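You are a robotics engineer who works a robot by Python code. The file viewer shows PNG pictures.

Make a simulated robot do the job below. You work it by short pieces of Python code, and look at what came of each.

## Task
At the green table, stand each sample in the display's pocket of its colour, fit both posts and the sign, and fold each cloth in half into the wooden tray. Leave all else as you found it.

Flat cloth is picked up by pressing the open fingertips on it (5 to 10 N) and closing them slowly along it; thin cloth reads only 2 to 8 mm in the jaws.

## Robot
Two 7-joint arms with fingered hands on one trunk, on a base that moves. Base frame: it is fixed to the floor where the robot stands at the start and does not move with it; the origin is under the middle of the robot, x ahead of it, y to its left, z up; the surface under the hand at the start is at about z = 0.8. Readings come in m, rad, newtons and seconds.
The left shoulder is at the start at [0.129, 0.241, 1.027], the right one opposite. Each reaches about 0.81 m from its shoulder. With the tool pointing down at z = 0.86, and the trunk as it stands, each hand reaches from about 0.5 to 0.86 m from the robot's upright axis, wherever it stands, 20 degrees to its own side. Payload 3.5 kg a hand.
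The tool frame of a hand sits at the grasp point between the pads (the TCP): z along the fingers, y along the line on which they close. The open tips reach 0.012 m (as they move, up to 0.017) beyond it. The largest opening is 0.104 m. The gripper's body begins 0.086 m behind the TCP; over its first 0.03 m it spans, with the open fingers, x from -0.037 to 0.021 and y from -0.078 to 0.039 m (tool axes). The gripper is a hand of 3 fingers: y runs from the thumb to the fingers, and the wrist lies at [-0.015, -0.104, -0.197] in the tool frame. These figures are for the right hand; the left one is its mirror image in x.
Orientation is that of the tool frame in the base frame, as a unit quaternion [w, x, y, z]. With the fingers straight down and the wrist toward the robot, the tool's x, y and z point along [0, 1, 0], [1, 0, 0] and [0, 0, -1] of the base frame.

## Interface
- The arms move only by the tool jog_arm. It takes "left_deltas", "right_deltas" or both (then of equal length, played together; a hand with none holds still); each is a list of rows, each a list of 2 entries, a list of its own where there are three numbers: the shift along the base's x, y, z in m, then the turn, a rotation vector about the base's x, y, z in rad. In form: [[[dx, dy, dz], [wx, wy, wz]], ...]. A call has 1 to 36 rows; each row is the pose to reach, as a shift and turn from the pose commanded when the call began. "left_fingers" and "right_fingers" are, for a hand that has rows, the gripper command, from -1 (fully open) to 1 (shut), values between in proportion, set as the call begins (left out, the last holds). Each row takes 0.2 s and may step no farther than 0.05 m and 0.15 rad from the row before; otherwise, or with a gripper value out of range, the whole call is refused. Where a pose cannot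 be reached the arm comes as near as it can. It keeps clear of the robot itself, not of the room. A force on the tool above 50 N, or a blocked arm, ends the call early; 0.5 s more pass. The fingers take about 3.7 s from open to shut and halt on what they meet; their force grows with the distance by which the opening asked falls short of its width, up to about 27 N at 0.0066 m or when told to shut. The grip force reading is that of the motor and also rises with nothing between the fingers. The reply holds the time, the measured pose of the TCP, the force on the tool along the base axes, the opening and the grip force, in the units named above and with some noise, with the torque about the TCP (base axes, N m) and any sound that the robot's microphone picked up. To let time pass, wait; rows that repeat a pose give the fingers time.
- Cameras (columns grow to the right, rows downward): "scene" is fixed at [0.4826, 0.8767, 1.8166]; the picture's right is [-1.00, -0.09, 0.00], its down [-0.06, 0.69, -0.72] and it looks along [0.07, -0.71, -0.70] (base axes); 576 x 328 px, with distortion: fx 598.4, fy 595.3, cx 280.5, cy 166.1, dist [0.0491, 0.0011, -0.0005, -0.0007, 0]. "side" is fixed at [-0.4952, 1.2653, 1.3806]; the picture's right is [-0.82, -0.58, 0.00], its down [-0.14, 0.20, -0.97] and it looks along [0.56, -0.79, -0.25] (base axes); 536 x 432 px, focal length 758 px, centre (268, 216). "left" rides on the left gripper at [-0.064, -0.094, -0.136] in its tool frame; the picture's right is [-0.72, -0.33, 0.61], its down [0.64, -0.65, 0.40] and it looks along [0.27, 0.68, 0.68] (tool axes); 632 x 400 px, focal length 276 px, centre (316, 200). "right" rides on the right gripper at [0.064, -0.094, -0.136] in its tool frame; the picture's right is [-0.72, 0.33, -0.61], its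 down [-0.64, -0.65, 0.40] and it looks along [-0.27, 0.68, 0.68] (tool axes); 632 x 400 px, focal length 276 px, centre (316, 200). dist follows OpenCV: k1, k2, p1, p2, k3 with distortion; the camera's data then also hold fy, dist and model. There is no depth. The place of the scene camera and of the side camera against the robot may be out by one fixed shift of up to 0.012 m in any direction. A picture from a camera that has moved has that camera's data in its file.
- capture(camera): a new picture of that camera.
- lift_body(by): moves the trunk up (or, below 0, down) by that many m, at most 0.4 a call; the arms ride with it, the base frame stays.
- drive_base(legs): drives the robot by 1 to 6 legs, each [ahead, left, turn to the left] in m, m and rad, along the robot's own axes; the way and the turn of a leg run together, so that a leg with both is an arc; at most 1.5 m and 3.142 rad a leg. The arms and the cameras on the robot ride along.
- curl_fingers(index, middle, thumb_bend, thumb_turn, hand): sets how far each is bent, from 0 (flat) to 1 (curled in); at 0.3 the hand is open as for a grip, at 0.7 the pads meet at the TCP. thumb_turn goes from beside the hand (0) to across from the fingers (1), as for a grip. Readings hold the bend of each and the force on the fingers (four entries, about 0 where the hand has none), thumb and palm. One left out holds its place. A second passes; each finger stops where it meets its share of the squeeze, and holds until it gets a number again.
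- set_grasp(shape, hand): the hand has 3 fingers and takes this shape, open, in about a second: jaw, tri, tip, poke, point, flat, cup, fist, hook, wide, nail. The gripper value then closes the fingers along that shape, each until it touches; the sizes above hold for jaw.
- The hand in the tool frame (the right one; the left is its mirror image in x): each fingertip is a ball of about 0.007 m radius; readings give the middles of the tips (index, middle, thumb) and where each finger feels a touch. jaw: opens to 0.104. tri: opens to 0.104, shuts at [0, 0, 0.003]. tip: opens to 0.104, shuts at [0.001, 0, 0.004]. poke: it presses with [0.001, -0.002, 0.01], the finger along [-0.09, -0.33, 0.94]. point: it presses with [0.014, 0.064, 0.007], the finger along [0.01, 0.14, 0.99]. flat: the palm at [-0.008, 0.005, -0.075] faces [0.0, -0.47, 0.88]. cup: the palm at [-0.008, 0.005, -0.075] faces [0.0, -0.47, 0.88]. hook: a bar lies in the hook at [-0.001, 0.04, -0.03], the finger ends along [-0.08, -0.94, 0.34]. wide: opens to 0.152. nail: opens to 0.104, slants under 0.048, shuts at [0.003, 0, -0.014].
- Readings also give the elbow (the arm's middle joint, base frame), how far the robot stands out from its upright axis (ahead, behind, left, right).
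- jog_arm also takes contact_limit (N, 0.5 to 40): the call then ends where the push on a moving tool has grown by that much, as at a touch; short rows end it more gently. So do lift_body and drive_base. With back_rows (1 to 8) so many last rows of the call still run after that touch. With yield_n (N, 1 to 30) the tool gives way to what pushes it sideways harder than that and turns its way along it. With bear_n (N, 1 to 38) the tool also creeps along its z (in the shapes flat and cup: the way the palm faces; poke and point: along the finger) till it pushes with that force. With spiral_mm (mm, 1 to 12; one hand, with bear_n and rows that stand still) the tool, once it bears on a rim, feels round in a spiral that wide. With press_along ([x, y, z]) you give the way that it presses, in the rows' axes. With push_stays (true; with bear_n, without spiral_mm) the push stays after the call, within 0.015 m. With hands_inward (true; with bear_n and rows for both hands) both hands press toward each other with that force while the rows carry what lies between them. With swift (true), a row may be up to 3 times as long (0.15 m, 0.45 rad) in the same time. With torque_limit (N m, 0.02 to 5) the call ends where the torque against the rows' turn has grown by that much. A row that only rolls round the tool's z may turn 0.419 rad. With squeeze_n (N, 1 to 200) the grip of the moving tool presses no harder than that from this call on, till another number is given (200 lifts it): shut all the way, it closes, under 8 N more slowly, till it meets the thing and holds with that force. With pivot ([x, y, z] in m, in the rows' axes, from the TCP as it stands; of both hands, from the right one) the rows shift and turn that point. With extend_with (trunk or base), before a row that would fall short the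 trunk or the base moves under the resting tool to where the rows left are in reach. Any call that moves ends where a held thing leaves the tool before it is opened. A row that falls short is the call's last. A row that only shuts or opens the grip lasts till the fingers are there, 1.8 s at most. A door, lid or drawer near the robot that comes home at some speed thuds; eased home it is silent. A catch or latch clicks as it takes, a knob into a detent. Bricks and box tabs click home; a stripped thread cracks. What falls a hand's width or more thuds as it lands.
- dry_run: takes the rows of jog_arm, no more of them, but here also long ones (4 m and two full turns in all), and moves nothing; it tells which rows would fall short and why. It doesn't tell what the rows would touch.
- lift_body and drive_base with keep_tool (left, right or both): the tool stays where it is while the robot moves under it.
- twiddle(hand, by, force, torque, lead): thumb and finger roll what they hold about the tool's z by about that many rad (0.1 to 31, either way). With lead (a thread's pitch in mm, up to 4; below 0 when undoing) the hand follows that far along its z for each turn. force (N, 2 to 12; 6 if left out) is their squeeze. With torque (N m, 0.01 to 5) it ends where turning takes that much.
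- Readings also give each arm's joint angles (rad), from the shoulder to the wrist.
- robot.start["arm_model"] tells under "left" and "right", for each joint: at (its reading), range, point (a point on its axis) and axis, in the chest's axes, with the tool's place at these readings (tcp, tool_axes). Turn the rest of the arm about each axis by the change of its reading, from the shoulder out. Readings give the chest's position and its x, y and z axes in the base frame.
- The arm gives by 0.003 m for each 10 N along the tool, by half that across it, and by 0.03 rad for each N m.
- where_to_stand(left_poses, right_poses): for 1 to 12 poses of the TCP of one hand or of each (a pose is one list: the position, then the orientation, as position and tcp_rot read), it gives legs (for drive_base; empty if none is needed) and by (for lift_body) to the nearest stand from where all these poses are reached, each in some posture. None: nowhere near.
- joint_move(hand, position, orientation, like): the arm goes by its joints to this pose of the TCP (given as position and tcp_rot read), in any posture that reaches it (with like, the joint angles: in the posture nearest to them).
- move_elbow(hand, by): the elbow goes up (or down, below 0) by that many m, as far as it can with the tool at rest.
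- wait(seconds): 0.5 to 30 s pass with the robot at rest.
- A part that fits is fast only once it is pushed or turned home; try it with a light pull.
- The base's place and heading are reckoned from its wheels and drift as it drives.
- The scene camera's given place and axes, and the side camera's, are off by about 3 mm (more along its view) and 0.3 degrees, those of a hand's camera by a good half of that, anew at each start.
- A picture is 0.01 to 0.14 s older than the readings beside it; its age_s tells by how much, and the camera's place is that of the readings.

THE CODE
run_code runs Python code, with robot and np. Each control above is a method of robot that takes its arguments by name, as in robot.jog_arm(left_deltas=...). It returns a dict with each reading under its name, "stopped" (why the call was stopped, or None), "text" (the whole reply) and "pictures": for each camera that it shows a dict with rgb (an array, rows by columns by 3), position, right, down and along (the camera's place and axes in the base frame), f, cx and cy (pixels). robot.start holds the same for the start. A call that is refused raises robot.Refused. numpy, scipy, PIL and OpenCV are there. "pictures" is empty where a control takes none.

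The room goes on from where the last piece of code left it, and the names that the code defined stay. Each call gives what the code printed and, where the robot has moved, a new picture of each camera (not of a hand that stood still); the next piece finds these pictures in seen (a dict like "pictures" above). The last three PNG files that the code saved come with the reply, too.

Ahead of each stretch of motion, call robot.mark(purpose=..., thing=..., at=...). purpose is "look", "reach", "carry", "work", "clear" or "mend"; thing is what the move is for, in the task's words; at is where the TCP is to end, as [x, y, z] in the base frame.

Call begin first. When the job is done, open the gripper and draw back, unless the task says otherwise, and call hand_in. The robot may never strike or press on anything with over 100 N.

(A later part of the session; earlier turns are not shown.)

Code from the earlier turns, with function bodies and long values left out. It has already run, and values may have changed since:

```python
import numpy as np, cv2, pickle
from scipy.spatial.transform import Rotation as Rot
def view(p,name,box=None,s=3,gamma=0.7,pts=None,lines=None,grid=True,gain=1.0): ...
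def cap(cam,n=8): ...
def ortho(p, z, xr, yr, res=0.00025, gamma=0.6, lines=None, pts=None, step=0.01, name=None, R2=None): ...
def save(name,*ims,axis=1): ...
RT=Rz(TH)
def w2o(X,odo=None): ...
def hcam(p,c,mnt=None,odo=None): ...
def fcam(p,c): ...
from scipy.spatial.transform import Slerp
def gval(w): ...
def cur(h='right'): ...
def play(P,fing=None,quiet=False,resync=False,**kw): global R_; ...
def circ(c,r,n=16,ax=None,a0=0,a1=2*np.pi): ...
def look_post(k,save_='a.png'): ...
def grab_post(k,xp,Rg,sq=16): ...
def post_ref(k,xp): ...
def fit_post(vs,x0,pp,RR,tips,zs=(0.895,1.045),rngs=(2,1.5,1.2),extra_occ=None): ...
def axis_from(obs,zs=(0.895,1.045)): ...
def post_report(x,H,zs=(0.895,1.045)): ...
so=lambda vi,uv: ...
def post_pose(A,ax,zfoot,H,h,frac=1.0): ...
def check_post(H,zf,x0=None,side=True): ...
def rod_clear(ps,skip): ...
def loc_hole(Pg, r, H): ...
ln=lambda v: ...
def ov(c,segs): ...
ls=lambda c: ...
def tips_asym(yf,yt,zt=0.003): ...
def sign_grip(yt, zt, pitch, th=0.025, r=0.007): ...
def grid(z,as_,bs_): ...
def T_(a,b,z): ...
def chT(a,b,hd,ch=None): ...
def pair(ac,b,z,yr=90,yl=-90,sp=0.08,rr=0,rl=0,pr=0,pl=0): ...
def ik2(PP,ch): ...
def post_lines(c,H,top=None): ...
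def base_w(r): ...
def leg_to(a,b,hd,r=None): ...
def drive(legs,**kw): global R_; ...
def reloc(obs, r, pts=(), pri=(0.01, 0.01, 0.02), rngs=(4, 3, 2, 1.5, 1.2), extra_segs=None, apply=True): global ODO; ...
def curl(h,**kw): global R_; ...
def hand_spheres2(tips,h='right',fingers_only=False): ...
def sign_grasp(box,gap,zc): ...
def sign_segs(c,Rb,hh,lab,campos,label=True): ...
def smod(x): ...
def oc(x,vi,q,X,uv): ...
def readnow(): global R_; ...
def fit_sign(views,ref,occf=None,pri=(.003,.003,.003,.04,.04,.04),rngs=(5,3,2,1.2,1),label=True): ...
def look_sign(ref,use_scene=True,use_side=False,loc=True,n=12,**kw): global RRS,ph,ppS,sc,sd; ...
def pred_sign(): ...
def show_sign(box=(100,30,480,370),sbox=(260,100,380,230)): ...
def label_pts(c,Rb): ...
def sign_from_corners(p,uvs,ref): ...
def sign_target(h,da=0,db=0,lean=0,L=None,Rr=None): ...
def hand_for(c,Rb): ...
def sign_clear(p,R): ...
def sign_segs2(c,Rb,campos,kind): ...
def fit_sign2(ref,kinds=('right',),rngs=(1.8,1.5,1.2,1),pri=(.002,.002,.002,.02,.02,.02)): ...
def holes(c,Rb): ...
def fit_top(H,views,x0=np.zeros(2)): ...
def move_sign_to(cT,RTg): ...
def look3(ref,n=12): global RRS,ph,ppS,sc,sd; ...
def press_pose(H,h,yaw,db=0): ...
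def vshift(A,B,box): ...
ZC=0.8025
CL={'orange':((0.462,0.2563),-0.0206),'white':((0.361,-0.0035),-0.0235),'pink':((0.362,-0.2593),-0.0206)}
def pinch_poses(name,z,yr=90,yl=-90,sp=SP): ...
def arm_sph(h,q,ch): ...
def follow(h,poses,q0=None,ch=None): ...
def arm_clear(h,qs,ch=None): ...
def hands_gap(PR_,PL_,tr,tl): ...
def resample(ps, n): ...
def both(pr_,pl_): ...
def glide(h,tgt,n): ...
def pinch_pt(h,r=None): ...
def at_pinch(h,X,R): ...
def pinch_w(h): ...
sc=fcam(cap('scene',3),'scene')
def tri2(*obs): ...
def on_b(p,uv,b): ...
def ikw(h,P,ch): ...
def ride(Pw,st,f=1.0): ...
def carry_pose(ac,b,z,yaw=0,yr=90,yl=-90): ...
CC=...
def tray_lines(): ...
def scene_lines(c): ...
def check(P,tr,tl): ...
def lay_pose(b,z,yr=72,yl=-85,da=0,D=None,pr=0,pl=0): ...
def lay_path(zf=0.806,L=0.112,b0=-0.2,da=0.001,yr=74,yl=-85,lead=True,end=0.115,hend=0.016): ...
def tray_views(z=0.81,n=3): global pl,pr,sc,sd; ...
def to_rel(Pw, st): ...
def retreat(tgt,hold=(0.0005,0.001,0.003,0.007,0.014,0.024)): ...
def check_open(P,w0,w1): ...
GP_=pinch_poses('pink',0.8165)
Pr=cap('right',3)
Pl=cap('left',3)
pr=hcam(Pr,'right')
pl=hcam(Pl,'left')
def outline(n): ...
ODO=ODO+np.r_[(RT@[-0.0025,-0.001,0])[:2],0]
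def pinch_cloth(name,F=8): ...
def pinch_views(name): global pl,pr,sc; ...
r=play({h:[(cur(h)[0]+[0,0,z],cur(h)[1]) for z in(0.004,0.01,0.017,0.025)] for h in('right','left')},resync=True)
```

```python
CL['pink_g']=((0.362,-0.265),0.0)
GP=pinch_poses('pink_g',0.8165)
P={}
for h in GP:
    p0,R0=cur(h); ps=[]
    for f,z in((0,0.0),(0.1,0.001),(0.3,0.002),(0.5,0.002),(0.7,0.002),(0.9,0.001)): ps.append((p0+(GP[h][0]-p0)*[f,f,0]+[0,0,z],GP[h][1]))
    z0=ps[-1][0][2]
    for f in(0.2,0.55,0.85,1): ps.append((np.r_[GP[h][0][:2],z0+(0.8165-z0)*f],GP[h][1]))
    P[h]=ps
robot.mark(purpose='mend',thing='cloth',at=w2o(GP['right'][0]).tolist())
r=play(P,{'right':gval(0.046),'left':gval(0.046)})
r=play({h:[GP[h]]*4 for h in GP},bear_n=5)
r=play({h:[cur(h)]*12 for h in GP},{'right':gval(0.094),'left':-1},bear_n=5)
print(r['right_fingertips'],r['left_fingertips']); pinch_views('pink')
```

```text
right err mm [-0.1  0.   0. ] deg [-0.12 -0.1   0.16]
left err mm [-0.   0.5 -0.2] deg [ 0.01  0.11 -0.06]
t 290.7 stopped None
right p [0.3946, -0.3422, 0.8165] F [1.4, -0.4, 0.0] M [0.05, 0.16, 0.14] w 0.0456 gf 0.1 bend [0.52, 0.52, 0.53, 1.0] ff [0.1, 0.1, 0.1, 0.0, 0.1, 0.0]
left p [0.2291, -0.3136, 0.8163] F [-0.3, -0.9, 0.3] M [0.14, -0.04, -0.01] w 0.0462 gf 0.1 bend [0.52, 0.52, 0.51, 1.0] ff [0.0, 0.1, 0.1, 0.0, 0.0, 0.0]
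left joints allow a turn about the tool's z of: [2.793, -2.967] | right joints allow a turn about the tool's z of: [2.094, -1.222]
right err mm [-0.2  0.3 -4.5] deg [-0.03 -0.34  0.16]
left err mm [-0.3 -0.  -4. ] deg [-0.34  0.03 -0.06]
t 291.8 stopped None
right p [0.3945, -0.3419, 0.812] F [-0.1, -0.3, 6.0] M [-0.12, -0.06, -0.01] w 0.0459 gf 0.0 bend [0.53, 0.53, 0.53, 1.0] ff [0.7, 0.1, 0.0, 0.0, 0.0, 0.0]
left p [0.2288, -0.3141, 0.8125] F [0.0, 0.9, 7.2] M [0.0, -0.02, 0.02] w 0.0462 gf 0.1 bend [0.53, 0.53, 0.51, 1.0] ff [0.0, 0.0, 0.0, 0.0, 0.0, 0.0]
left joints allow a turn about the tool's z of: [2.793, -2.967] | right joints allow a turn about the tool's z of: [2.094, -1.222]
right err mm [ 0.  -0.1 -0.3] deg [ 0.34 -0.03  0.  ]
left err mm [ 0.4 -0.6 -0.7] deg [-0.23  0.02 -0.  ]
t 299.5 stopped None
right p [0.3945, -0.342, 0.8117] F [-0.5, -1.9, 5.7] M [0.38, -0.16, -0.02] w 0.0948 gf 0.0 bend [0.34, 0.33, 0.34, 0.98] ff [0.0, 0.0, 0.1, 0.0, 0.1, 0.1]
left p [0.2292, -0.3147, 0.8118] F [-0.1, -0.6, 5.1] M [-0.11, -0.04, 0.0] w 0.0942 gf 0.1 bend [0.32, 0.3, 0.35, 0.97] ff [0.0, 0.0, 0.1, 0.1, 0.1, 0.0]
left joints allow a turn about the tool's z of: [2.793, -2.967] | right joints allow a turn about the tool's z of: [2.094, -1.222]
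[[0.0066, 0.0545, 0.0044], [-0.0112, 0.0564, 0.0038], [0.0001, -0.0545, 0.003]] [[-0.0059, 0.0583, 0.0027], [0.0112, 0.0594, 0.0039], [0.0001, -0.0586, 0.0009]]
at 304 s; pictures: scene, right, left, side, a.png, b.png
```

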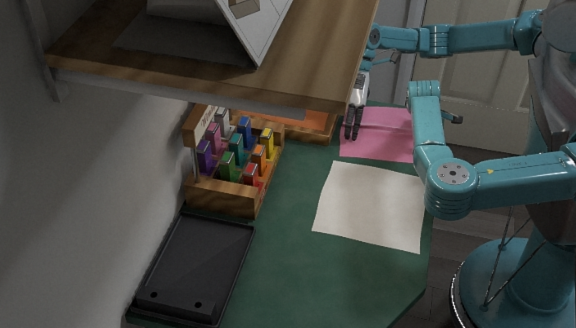

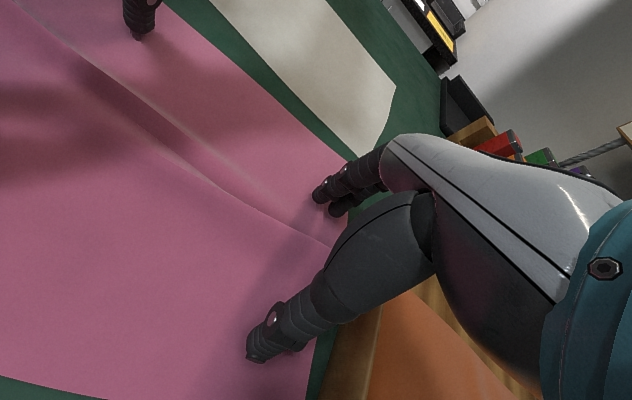

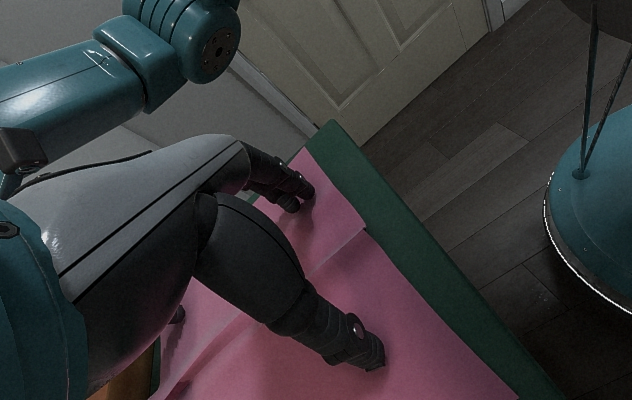

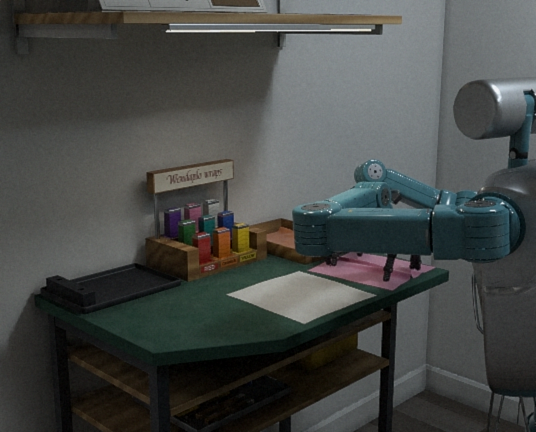

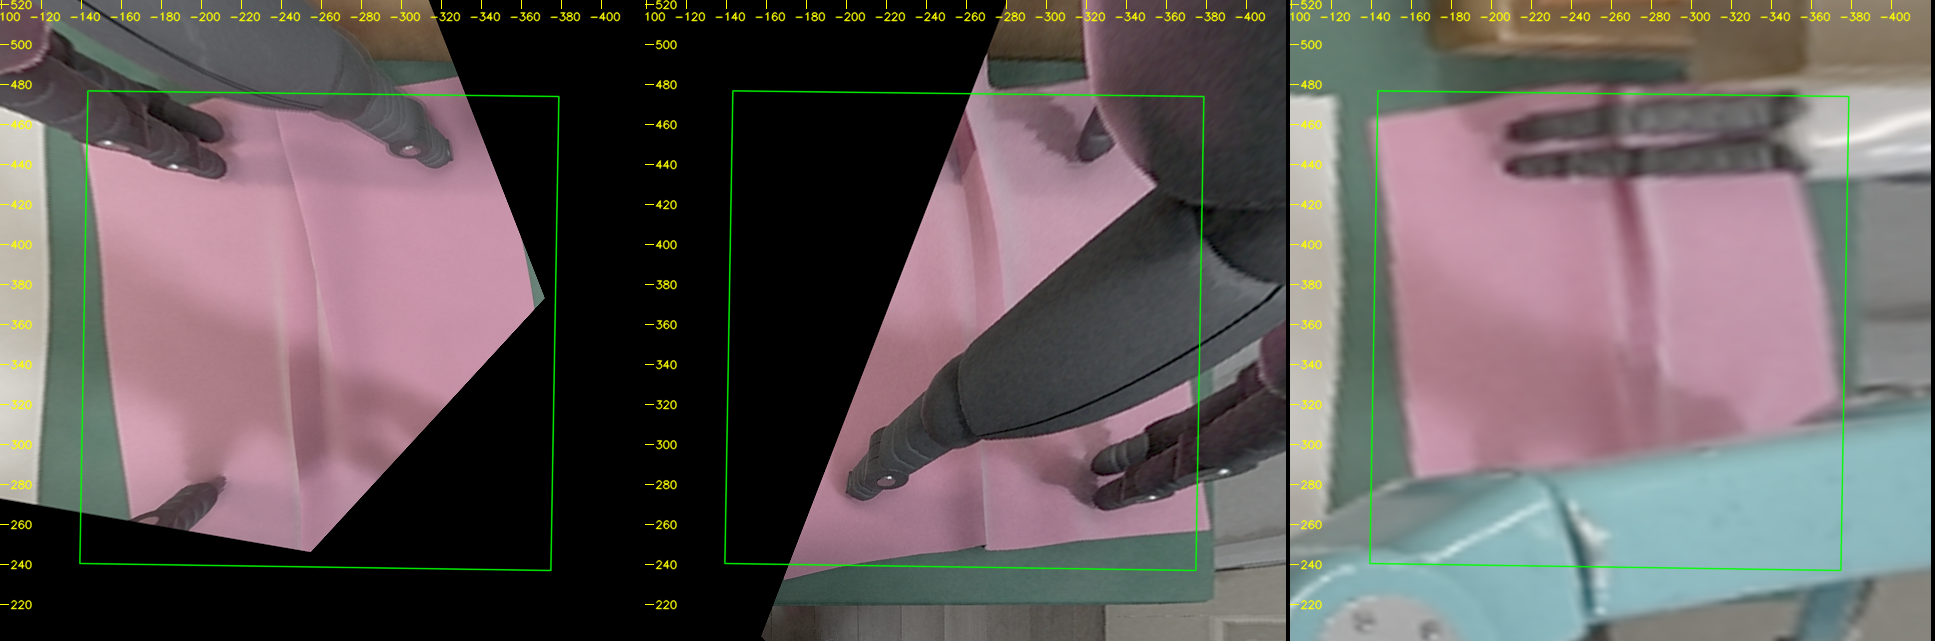

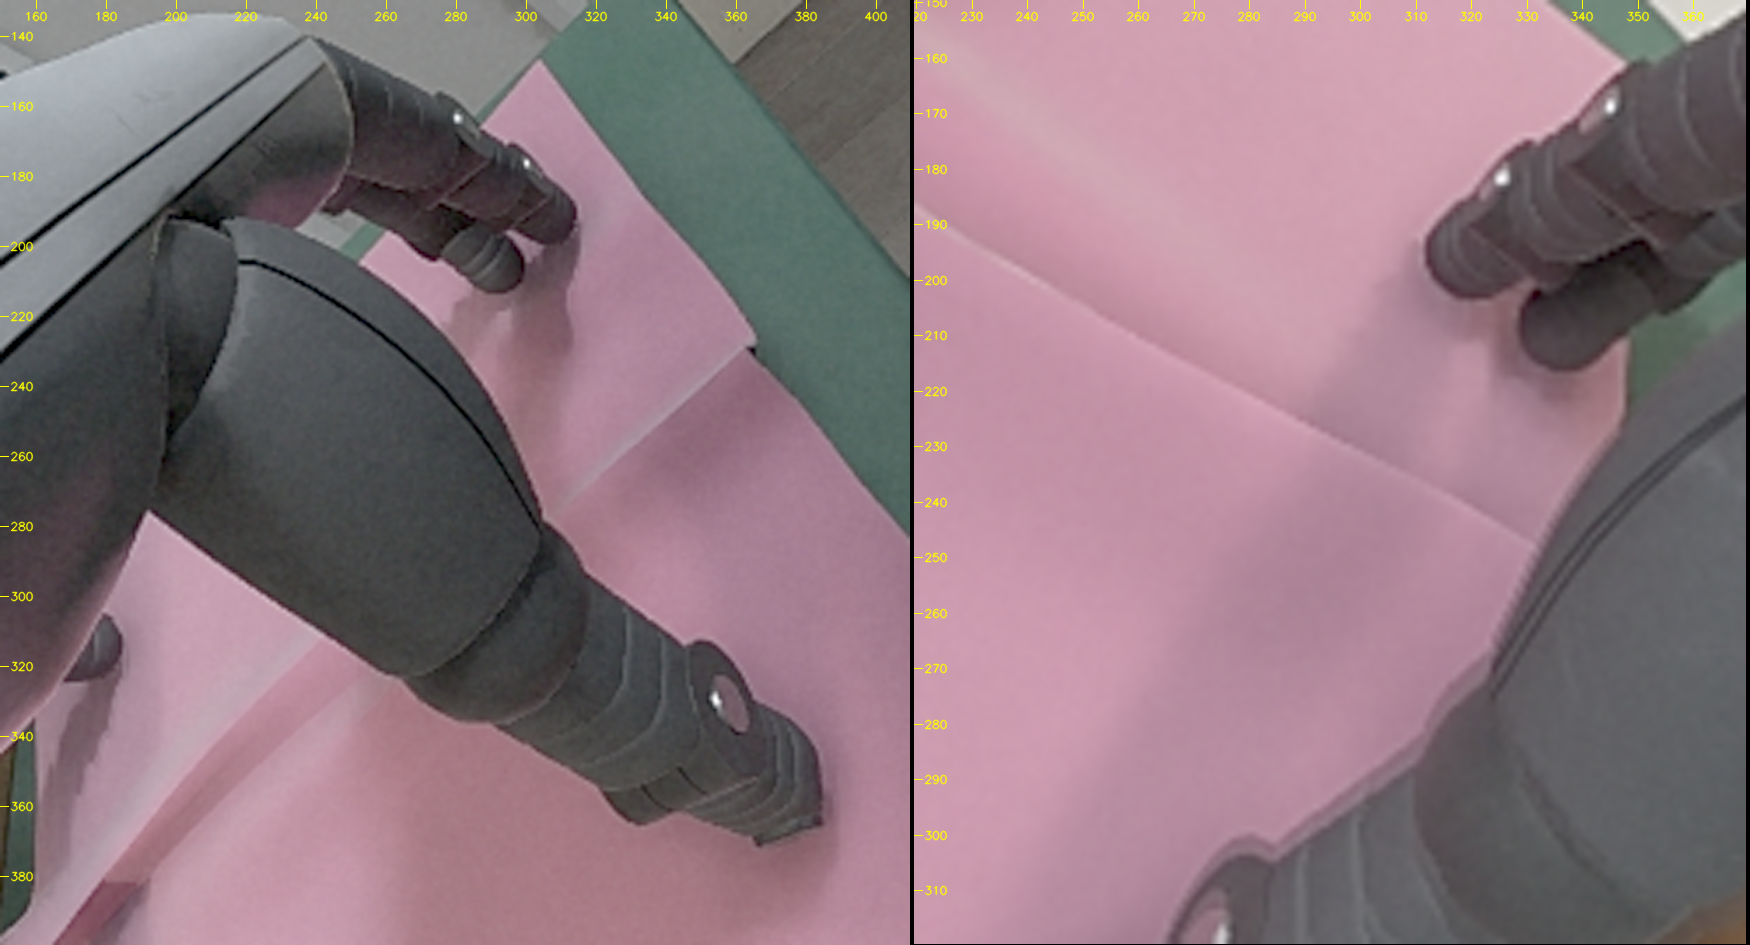

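```python
P={}
for h,s in(('right',-1),('left',1)):
    p0,R0=cur(h); e=RT@np.array([0,s,0.])
    rot=lambda d:Rot.from_rotvec(np.cross(e,[0,0,-1.])*np.radians(d)).as_matrix()@R0   # lowers the side toward e
    print(h,(rot(2.5)@np.array([0,-0.057,0.01]))[2]-(R0@np.array([0,-0.057,0.01]))[2])
    P[h]=[(p0+[0,0,0.0008],rot(1.2)),(p0+[0,0,0.0018],rot(2.5))]+[(p0+[0,0,0.0018]+e*d,rot(2.5)) for d in(0.002,0.006,0.011,0.016,0.021,0.025,0.027)]
r=play(P,bear_n=6)
pinch_views('pink')
```

```text
right -0.002473534693862283
left -0.0024717756202479475
right err mm [ 0.1  0.4 -2.1] deg [-0.63  0.39  0.13]
left err mm [-0.3 -0.8 -1.4] deg [ 1.09 -0.31 -0.11]
t 308.1 stopped None
right p [0.3899, -0.3682, 0.8114] F [1.0, 2.5, 4.0] M [-0.28, 0.07, 0.06] w 0.0942 gf 0.0 bend [0.34, 0.34, 0.34, 0.97] ff [0.0, 0.0, 0.0, 0.0, 0.4, 0.1]
left p [0.2336, -0.2889, 0.8122] F [-1.1, -3.4, 9.3] M [0.52, -0.21, 0.01] w 0.0912 gf 0.2 bend [0.32, 0.3, 0.37, 0.98] ff [0.0, 0.0, 0.0, 0.0, 0.5, 0.0]
left joints allow a turn about the tool's z of: [2.967, -2.793] | right joints allow a turn about the tool's z of: [3.84, -2.094]
at 312 s; pictures: scene, right, left, side, a.png, b.png
```

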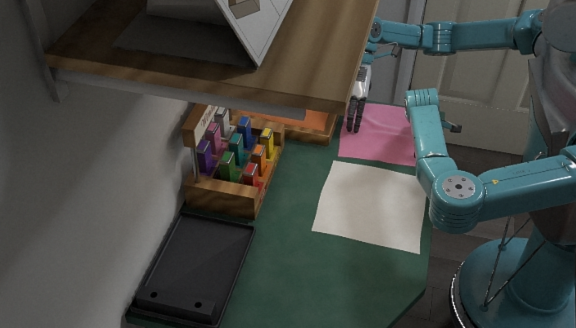

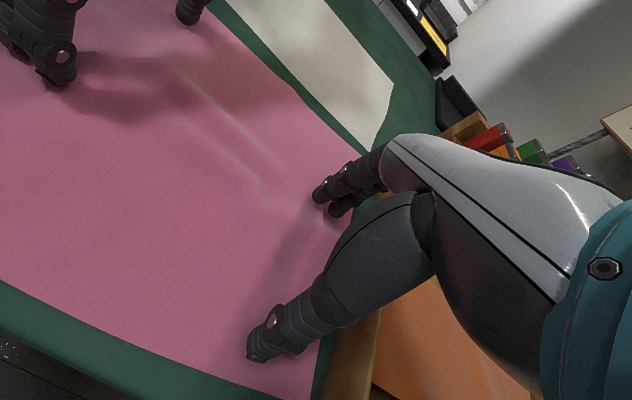

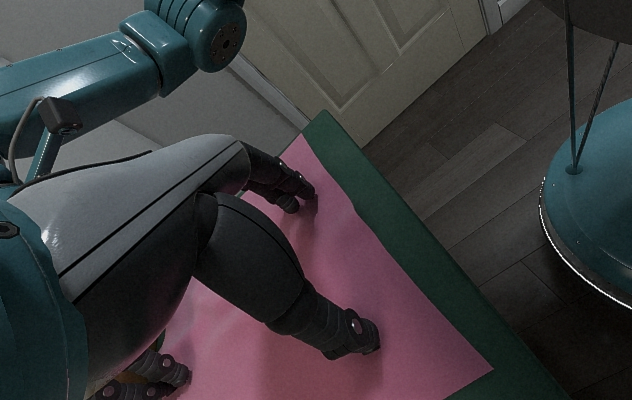

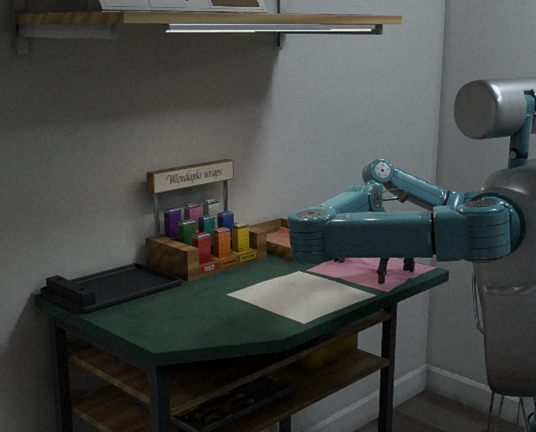

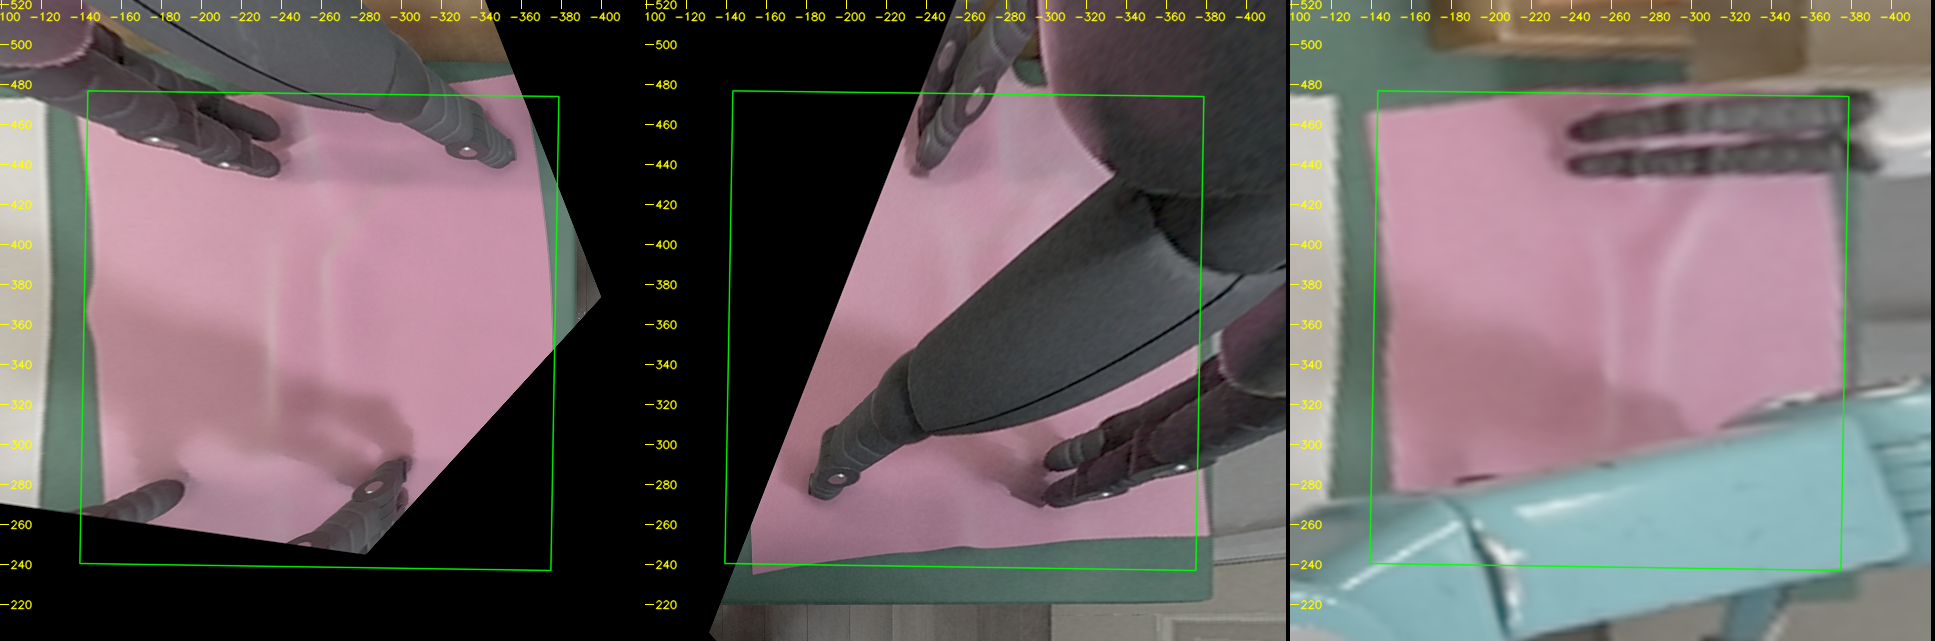

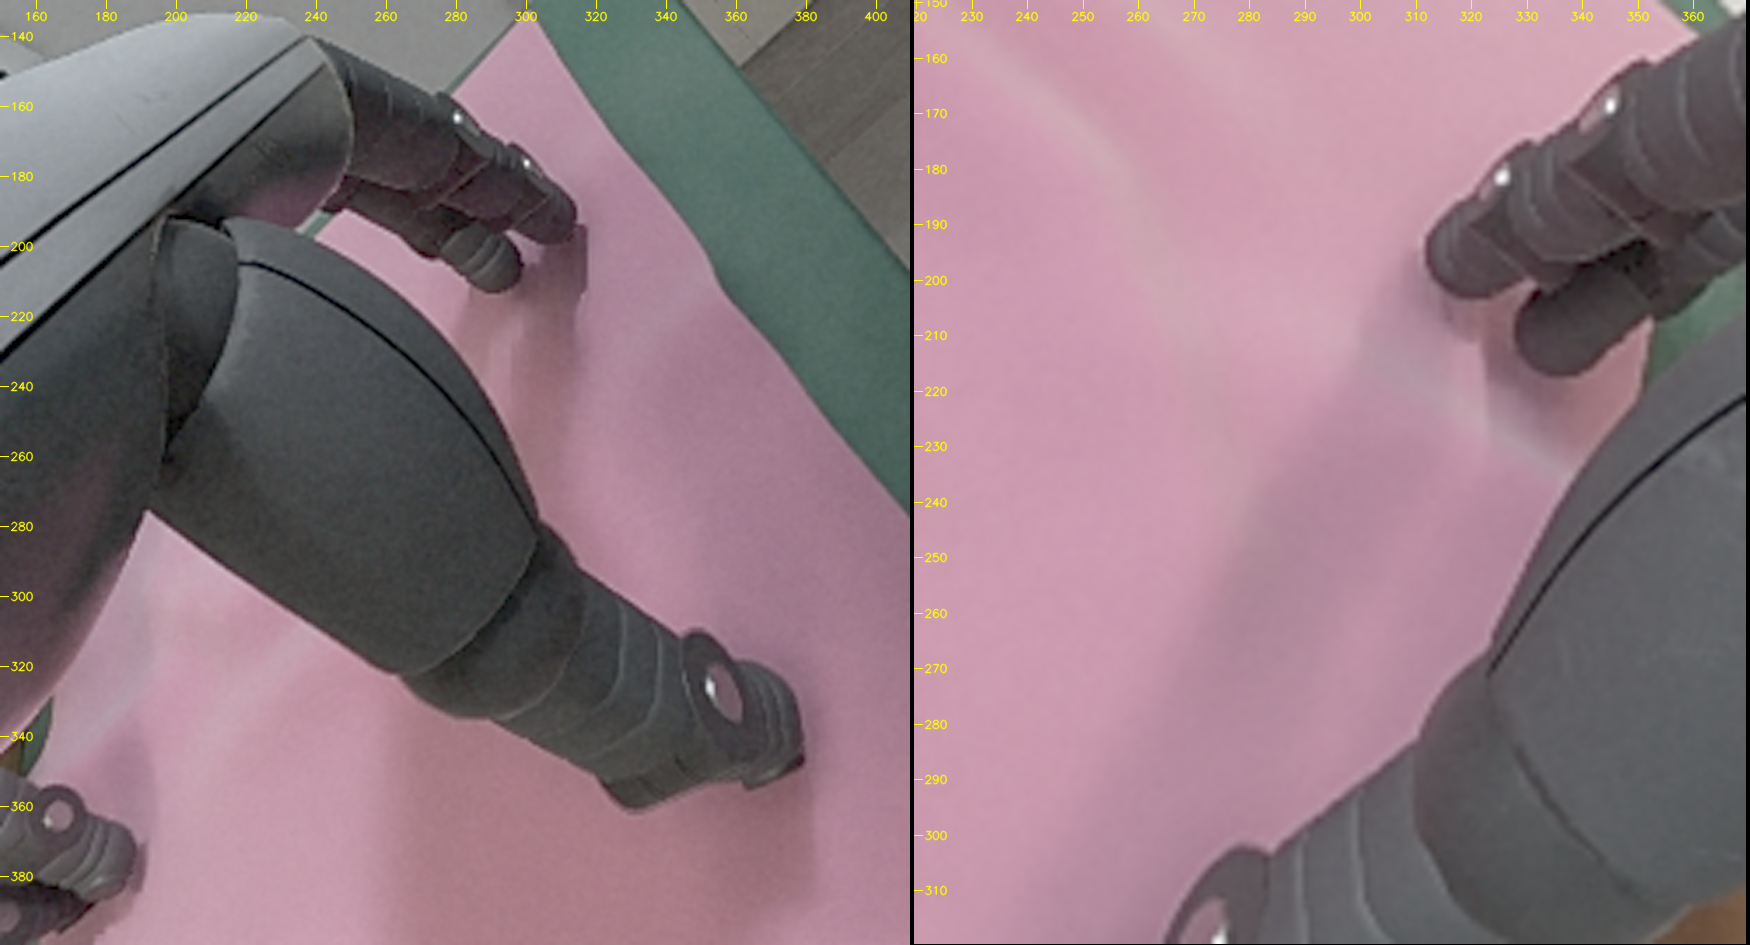

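```python
CL['pink']=((0.360,-0.259),0.07)
def tilt(Pz,deg):   # pitch about the tool's x, lowering the thumb
    p,R=Pz; return p,R@Rot.from_rotvec([-np.radians(deg),0,0]).as_matrix()
GP=pinch_poses('pink',0.8165); GP['left']=tilt(GP['left'],0.4); GP['right']=tilt(GP['right'],0.8)
print({h:(GP[h][1]@[0,-0.03,0])[2] for h in GP})
P={}
for h in GP:
    p0,R0=cur(h); Sl=Slerp([0,1],Rot.from_matrix([R0,GP[h][1]])); zs=[0.817,0.823,0.829,0.833,0.835,0.835,0.835,0.834,0.831,0.826,0.821,0.8185] if h=='left' else [0.817,0.823,0.831,0.838,0.843,0.846,0.848,0.849,0.85,0.85,0.85,0.85]
    fs=[0,0,0.08,0.22,0.4,0.58,0.75,0.88,0.96,1,1,1]
    P[h]=[(np.r_[(p0+(GP[h][0]-p0)*f)[:2],z],Sl(f).as_matrix()) for f,z in zip(fs,zs)]
robot.mark(purpose='mend',thing='cloth',at=w2o(GP['left'][0]).tolist())
r=play(P,{'left':gval(0.032),'right':gval(0.042)},resync=True); pinch_views('pink')
print({h:(cur(h)[0]@RT).round(4) for h in GP})
```

```text
{'right': np.float64(-0.00041886541017435806), 'left': np.float64(-0.00020943780893884658)}
right err mm [-0.2 -0.5 -1.9] deg [ 0.46 -0.09 -0.4 ]
left err mm [ 0.4  1.2 -4.7] deg [-0.62  0.24  0.06]
t 316.6 stopped None
right p [0.3946, -0.3308, 0.8481] F [0.2, -0.6, 0.2] M [0.05, -0.01, 0.03] w 0.0429 gf 0.1 bend [0.54, 0.54, 0.54, 1.0] ff [0.0, 0.0, 0.0, 0.1, 0.0, 0.0]
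left p [0.2276, -0.3125, 0.8138] F [-0.3, -0.6, 0.5] M [0.11, -0.05, 0.0] w 0.0336 gf 0.0 bend [0.58, 0.58, 0.57, 1.0] ff [0.0, 0.0, 0.1, 0.0, 0.1, 0.0]
left joints allow a turn about the tool's z of: [2.094, -2.793] | right joints allow a turn about the tool's z of: [3.665, -1.047]
{'right': array([ 0.4427, -0.2533,  0.8481]), 'left': array([ 0.275 , -0.2641,  0.8138])}
at 317 s; pictures: scene, right, left, side, a.png, b.png
```

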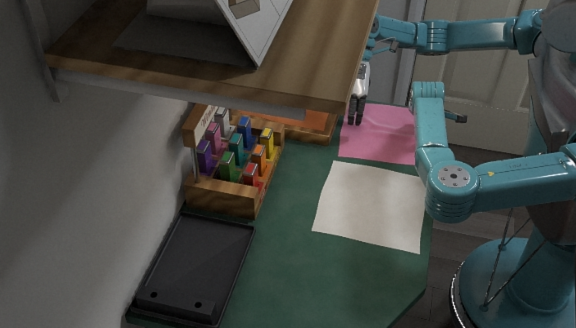

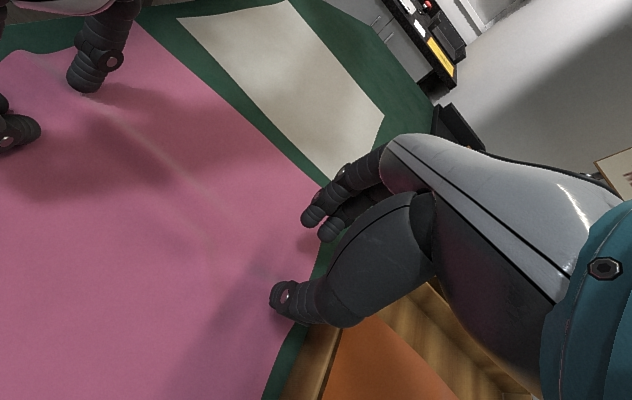

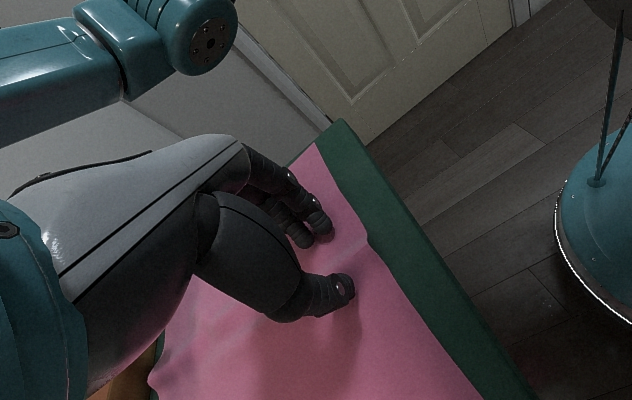

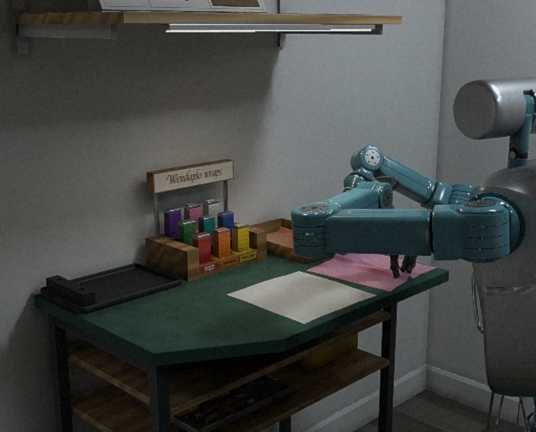

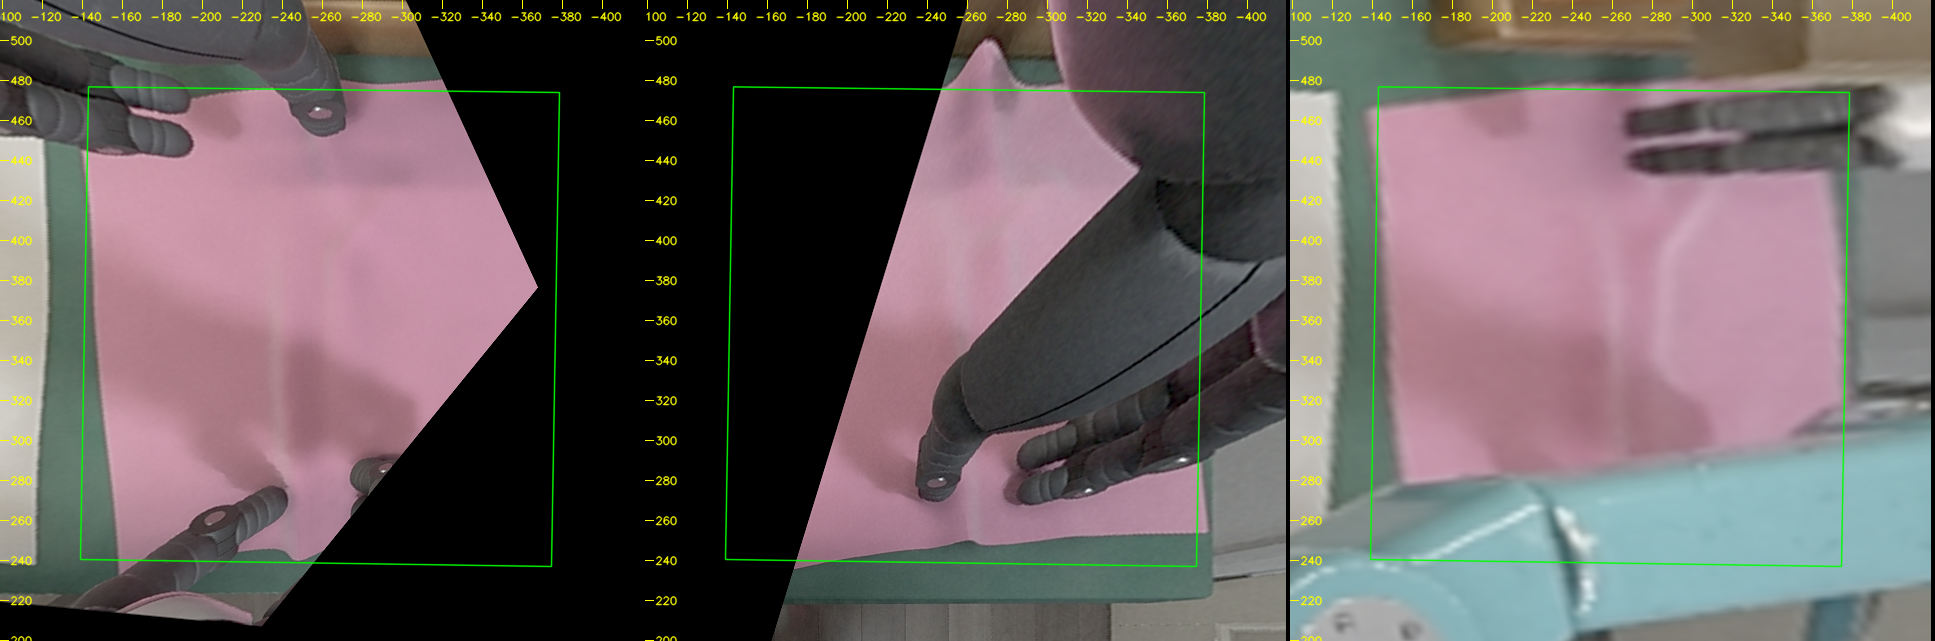

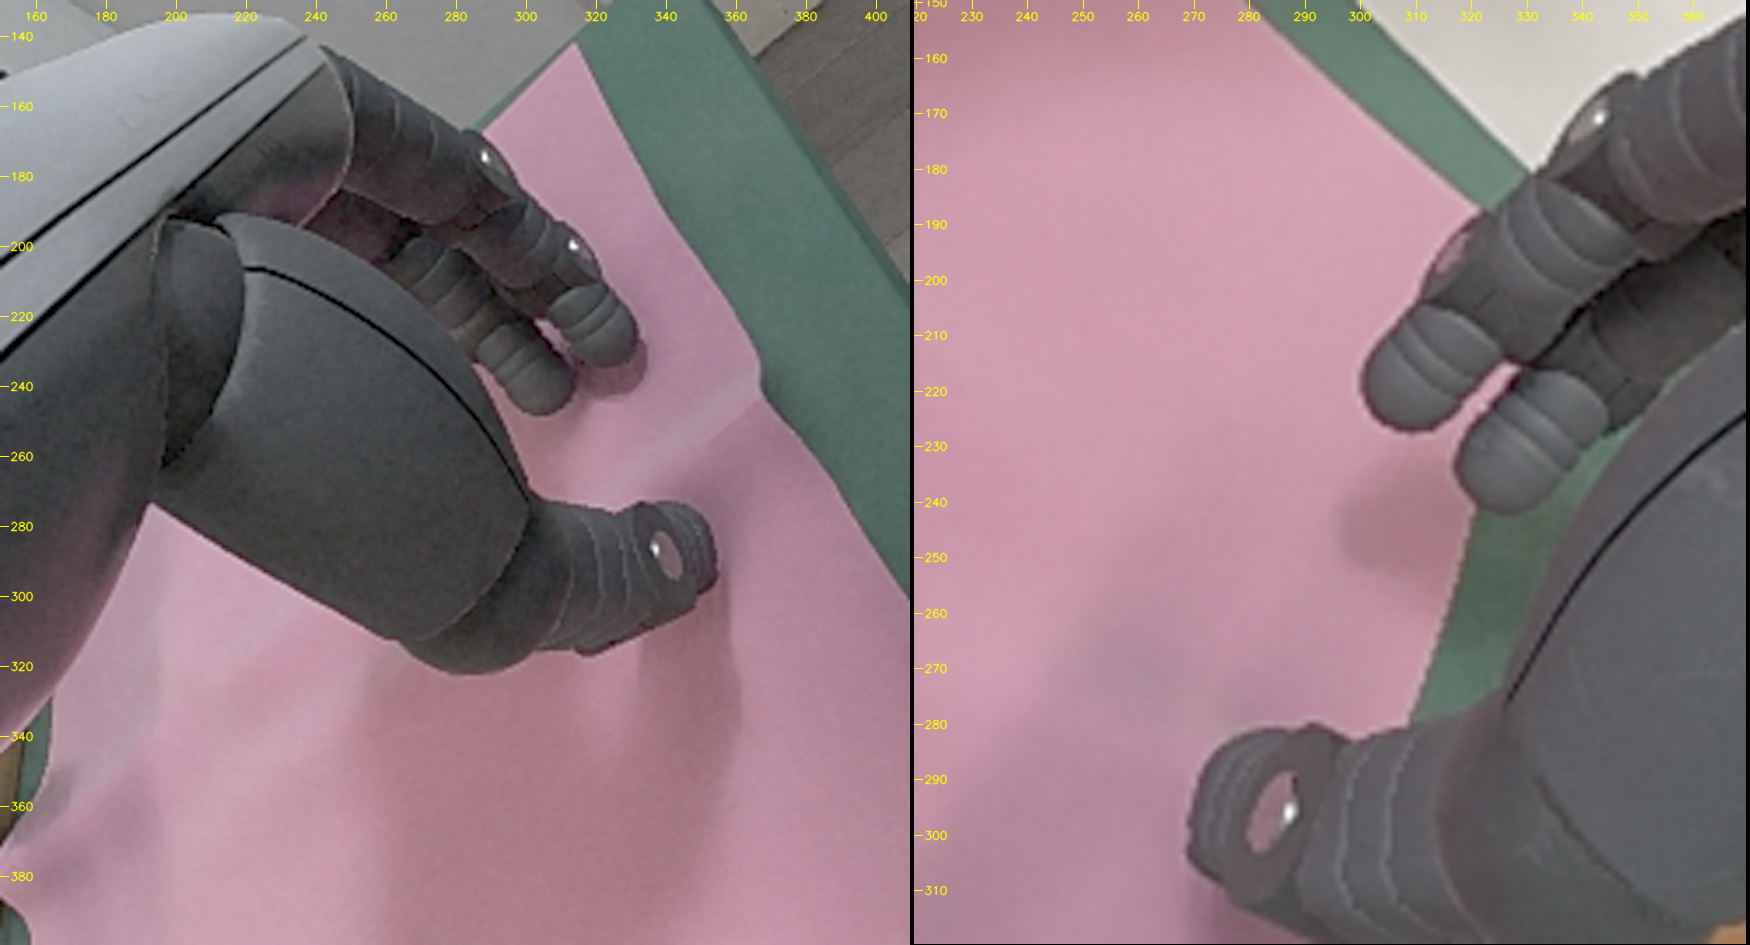

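```python
p0,R0=cur('left'); tg=(p0+RT@[0,-0.0035,0.0005],GP['left'][1])
r=play({'left':[tg]*5},bear_n=8)
r=play({'left':[cur('left')]*9},{'left':1},bear_n=8,squeeze_n=15)
print(r['left_fingertips']); pinch_views('pink')
```

```text
left err mm [ 0.2  0.5 -1.6] deg [ 0.16 -0.26  0.07]
t 317.8 stopped None
left p [0.2272, -0.3154, 0.8127] F [-1.6, 2.2, 8.0] M [0.24, -0.15, 0.08] w 0.0339 gf 0.1 bend [0.58, 0.58, 0.57, 1.0] ff [0.0, 0.0, 0.0, 0.0, 0.1, 0.1]
left joints allow a turn about the tool's z of: [1.92, -2.967]
left err mm [ 0.9 -1.   1.3] deg [-0.35 -0.1  -0.  ]
t 321.6 stopped None
left p [0.2281, -0.3164, 0.814] F [2.2, 0.8, 7.9] M [0.12, -0.05, -0.01] w 0.0027 gf 14.8 bend [0.71, 0.72, 0.65, 1.0] ff [0.0, 0.0, 0.1, 0.0, 0.0, 0.0]
left joints allow a turn about the tool's z of: [1.92, -2.967]
[[-0.0044, 0.0032, 0.0011], [0.0112, -0.0019, 0.003], [0.0006, -0.0098, 0.0013]]
at 322 s; pictures: scene, left, side, a.png, b.png
```

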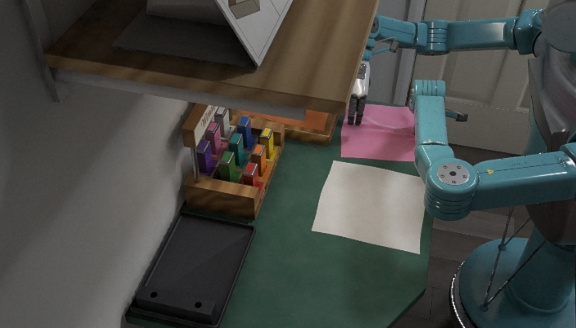

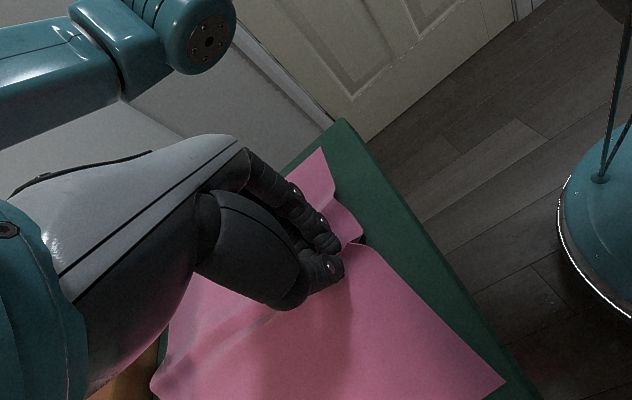

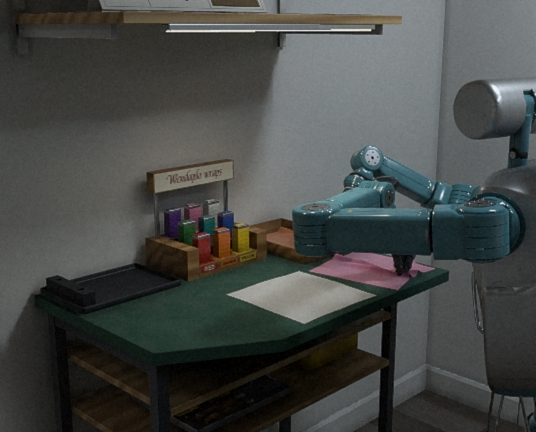

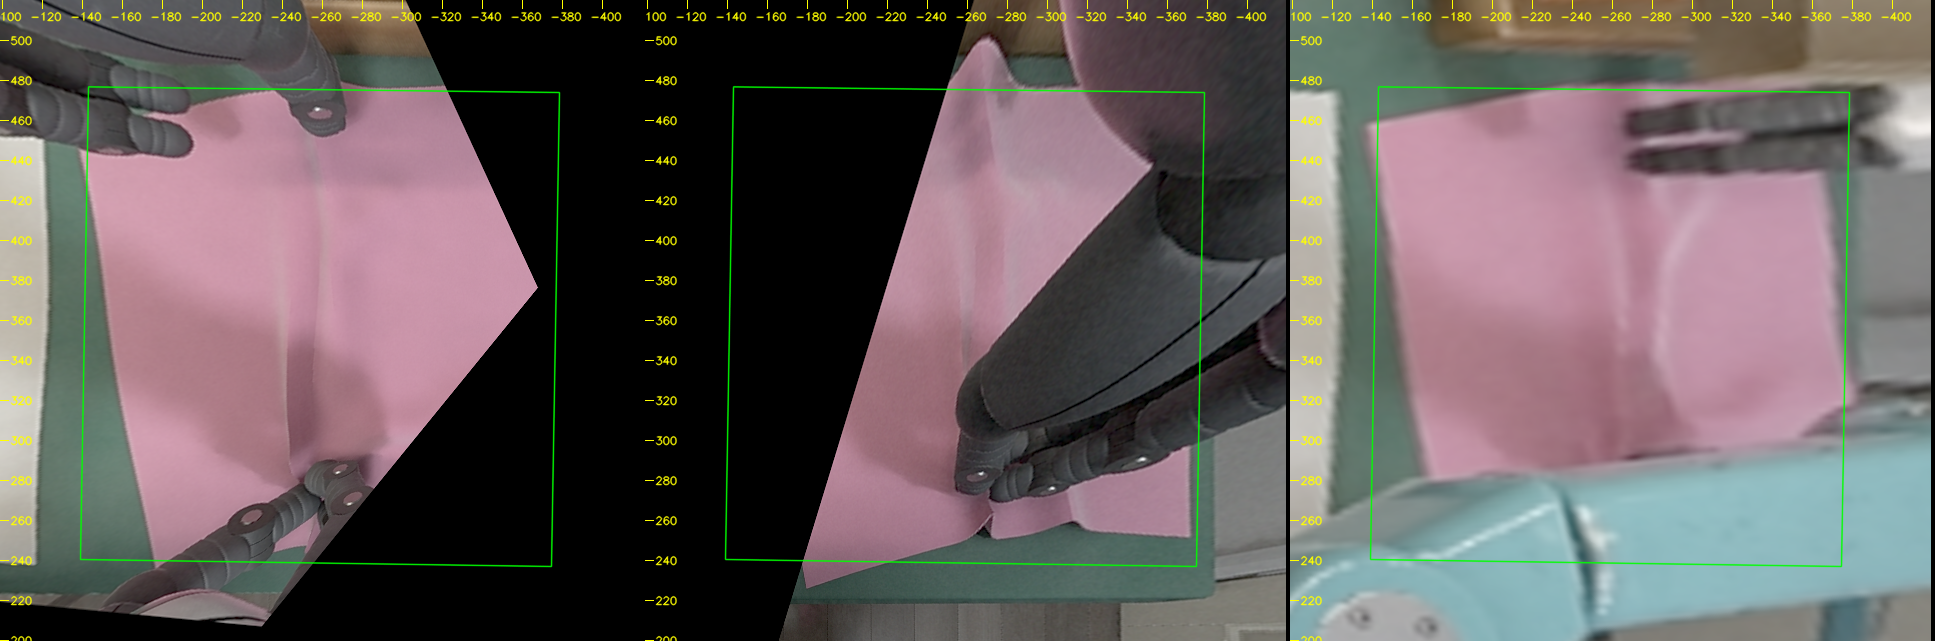

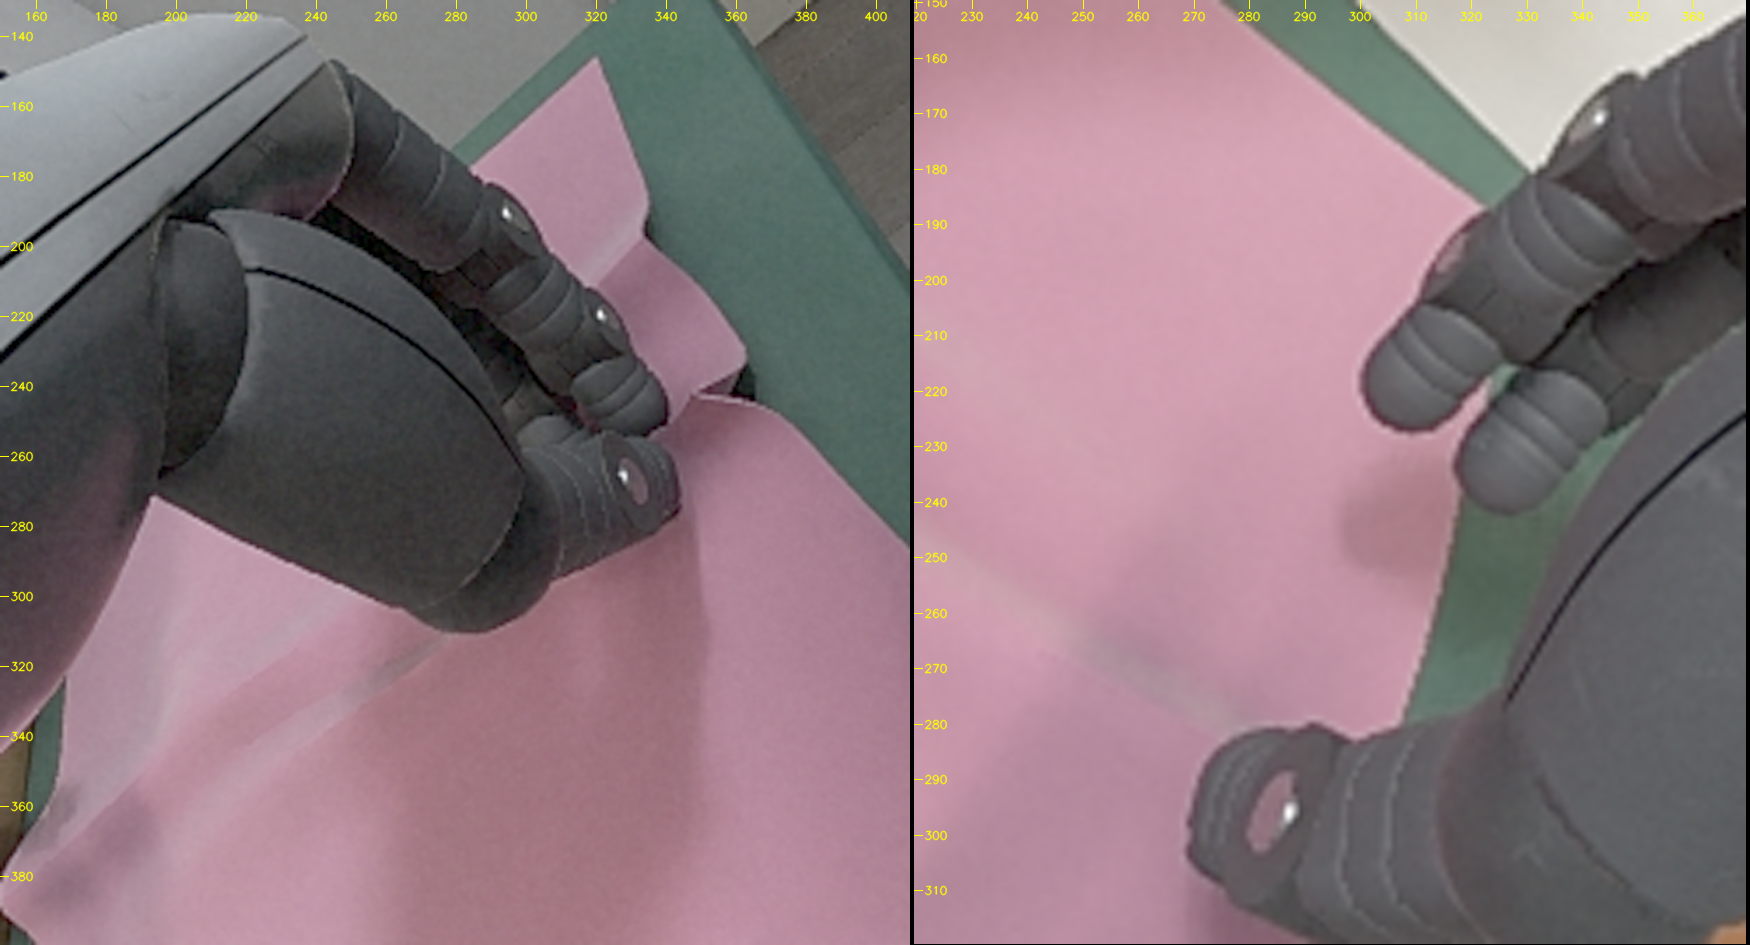

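```python
r=play({'left':[cur('left')]*11},{'left':gval(0.06)},bear_n=8)
print(r['left_fingertips']); pinch_views('pink')
```

```text
left err mm [-1.7 -0.5 -1.5] deg [ 0.12  0.11 -0.  ]
t 324.8 stopped None
left p [0.2264, -0.3169, 0.8125] F [-0.3, -2.1, 8.5] M [0.25, -0.08, 0.03] w 0.0519 gf 0.7 bend [0.48, 0.46, 0.53, 1.0] ff [0.0, 0.0, 0.0, 0.1, 4.8, 0.0]
left joints allow a turn about the tool's z of: [1.92, -2.967]
[[-0.0049, 0.0361, 0.0039], [0.011, 0.0383, 0.0034], [0.0009, -0.0265, 0.0033]]
at 325 s; pictures: scene, left, side, a.png, b.png
```

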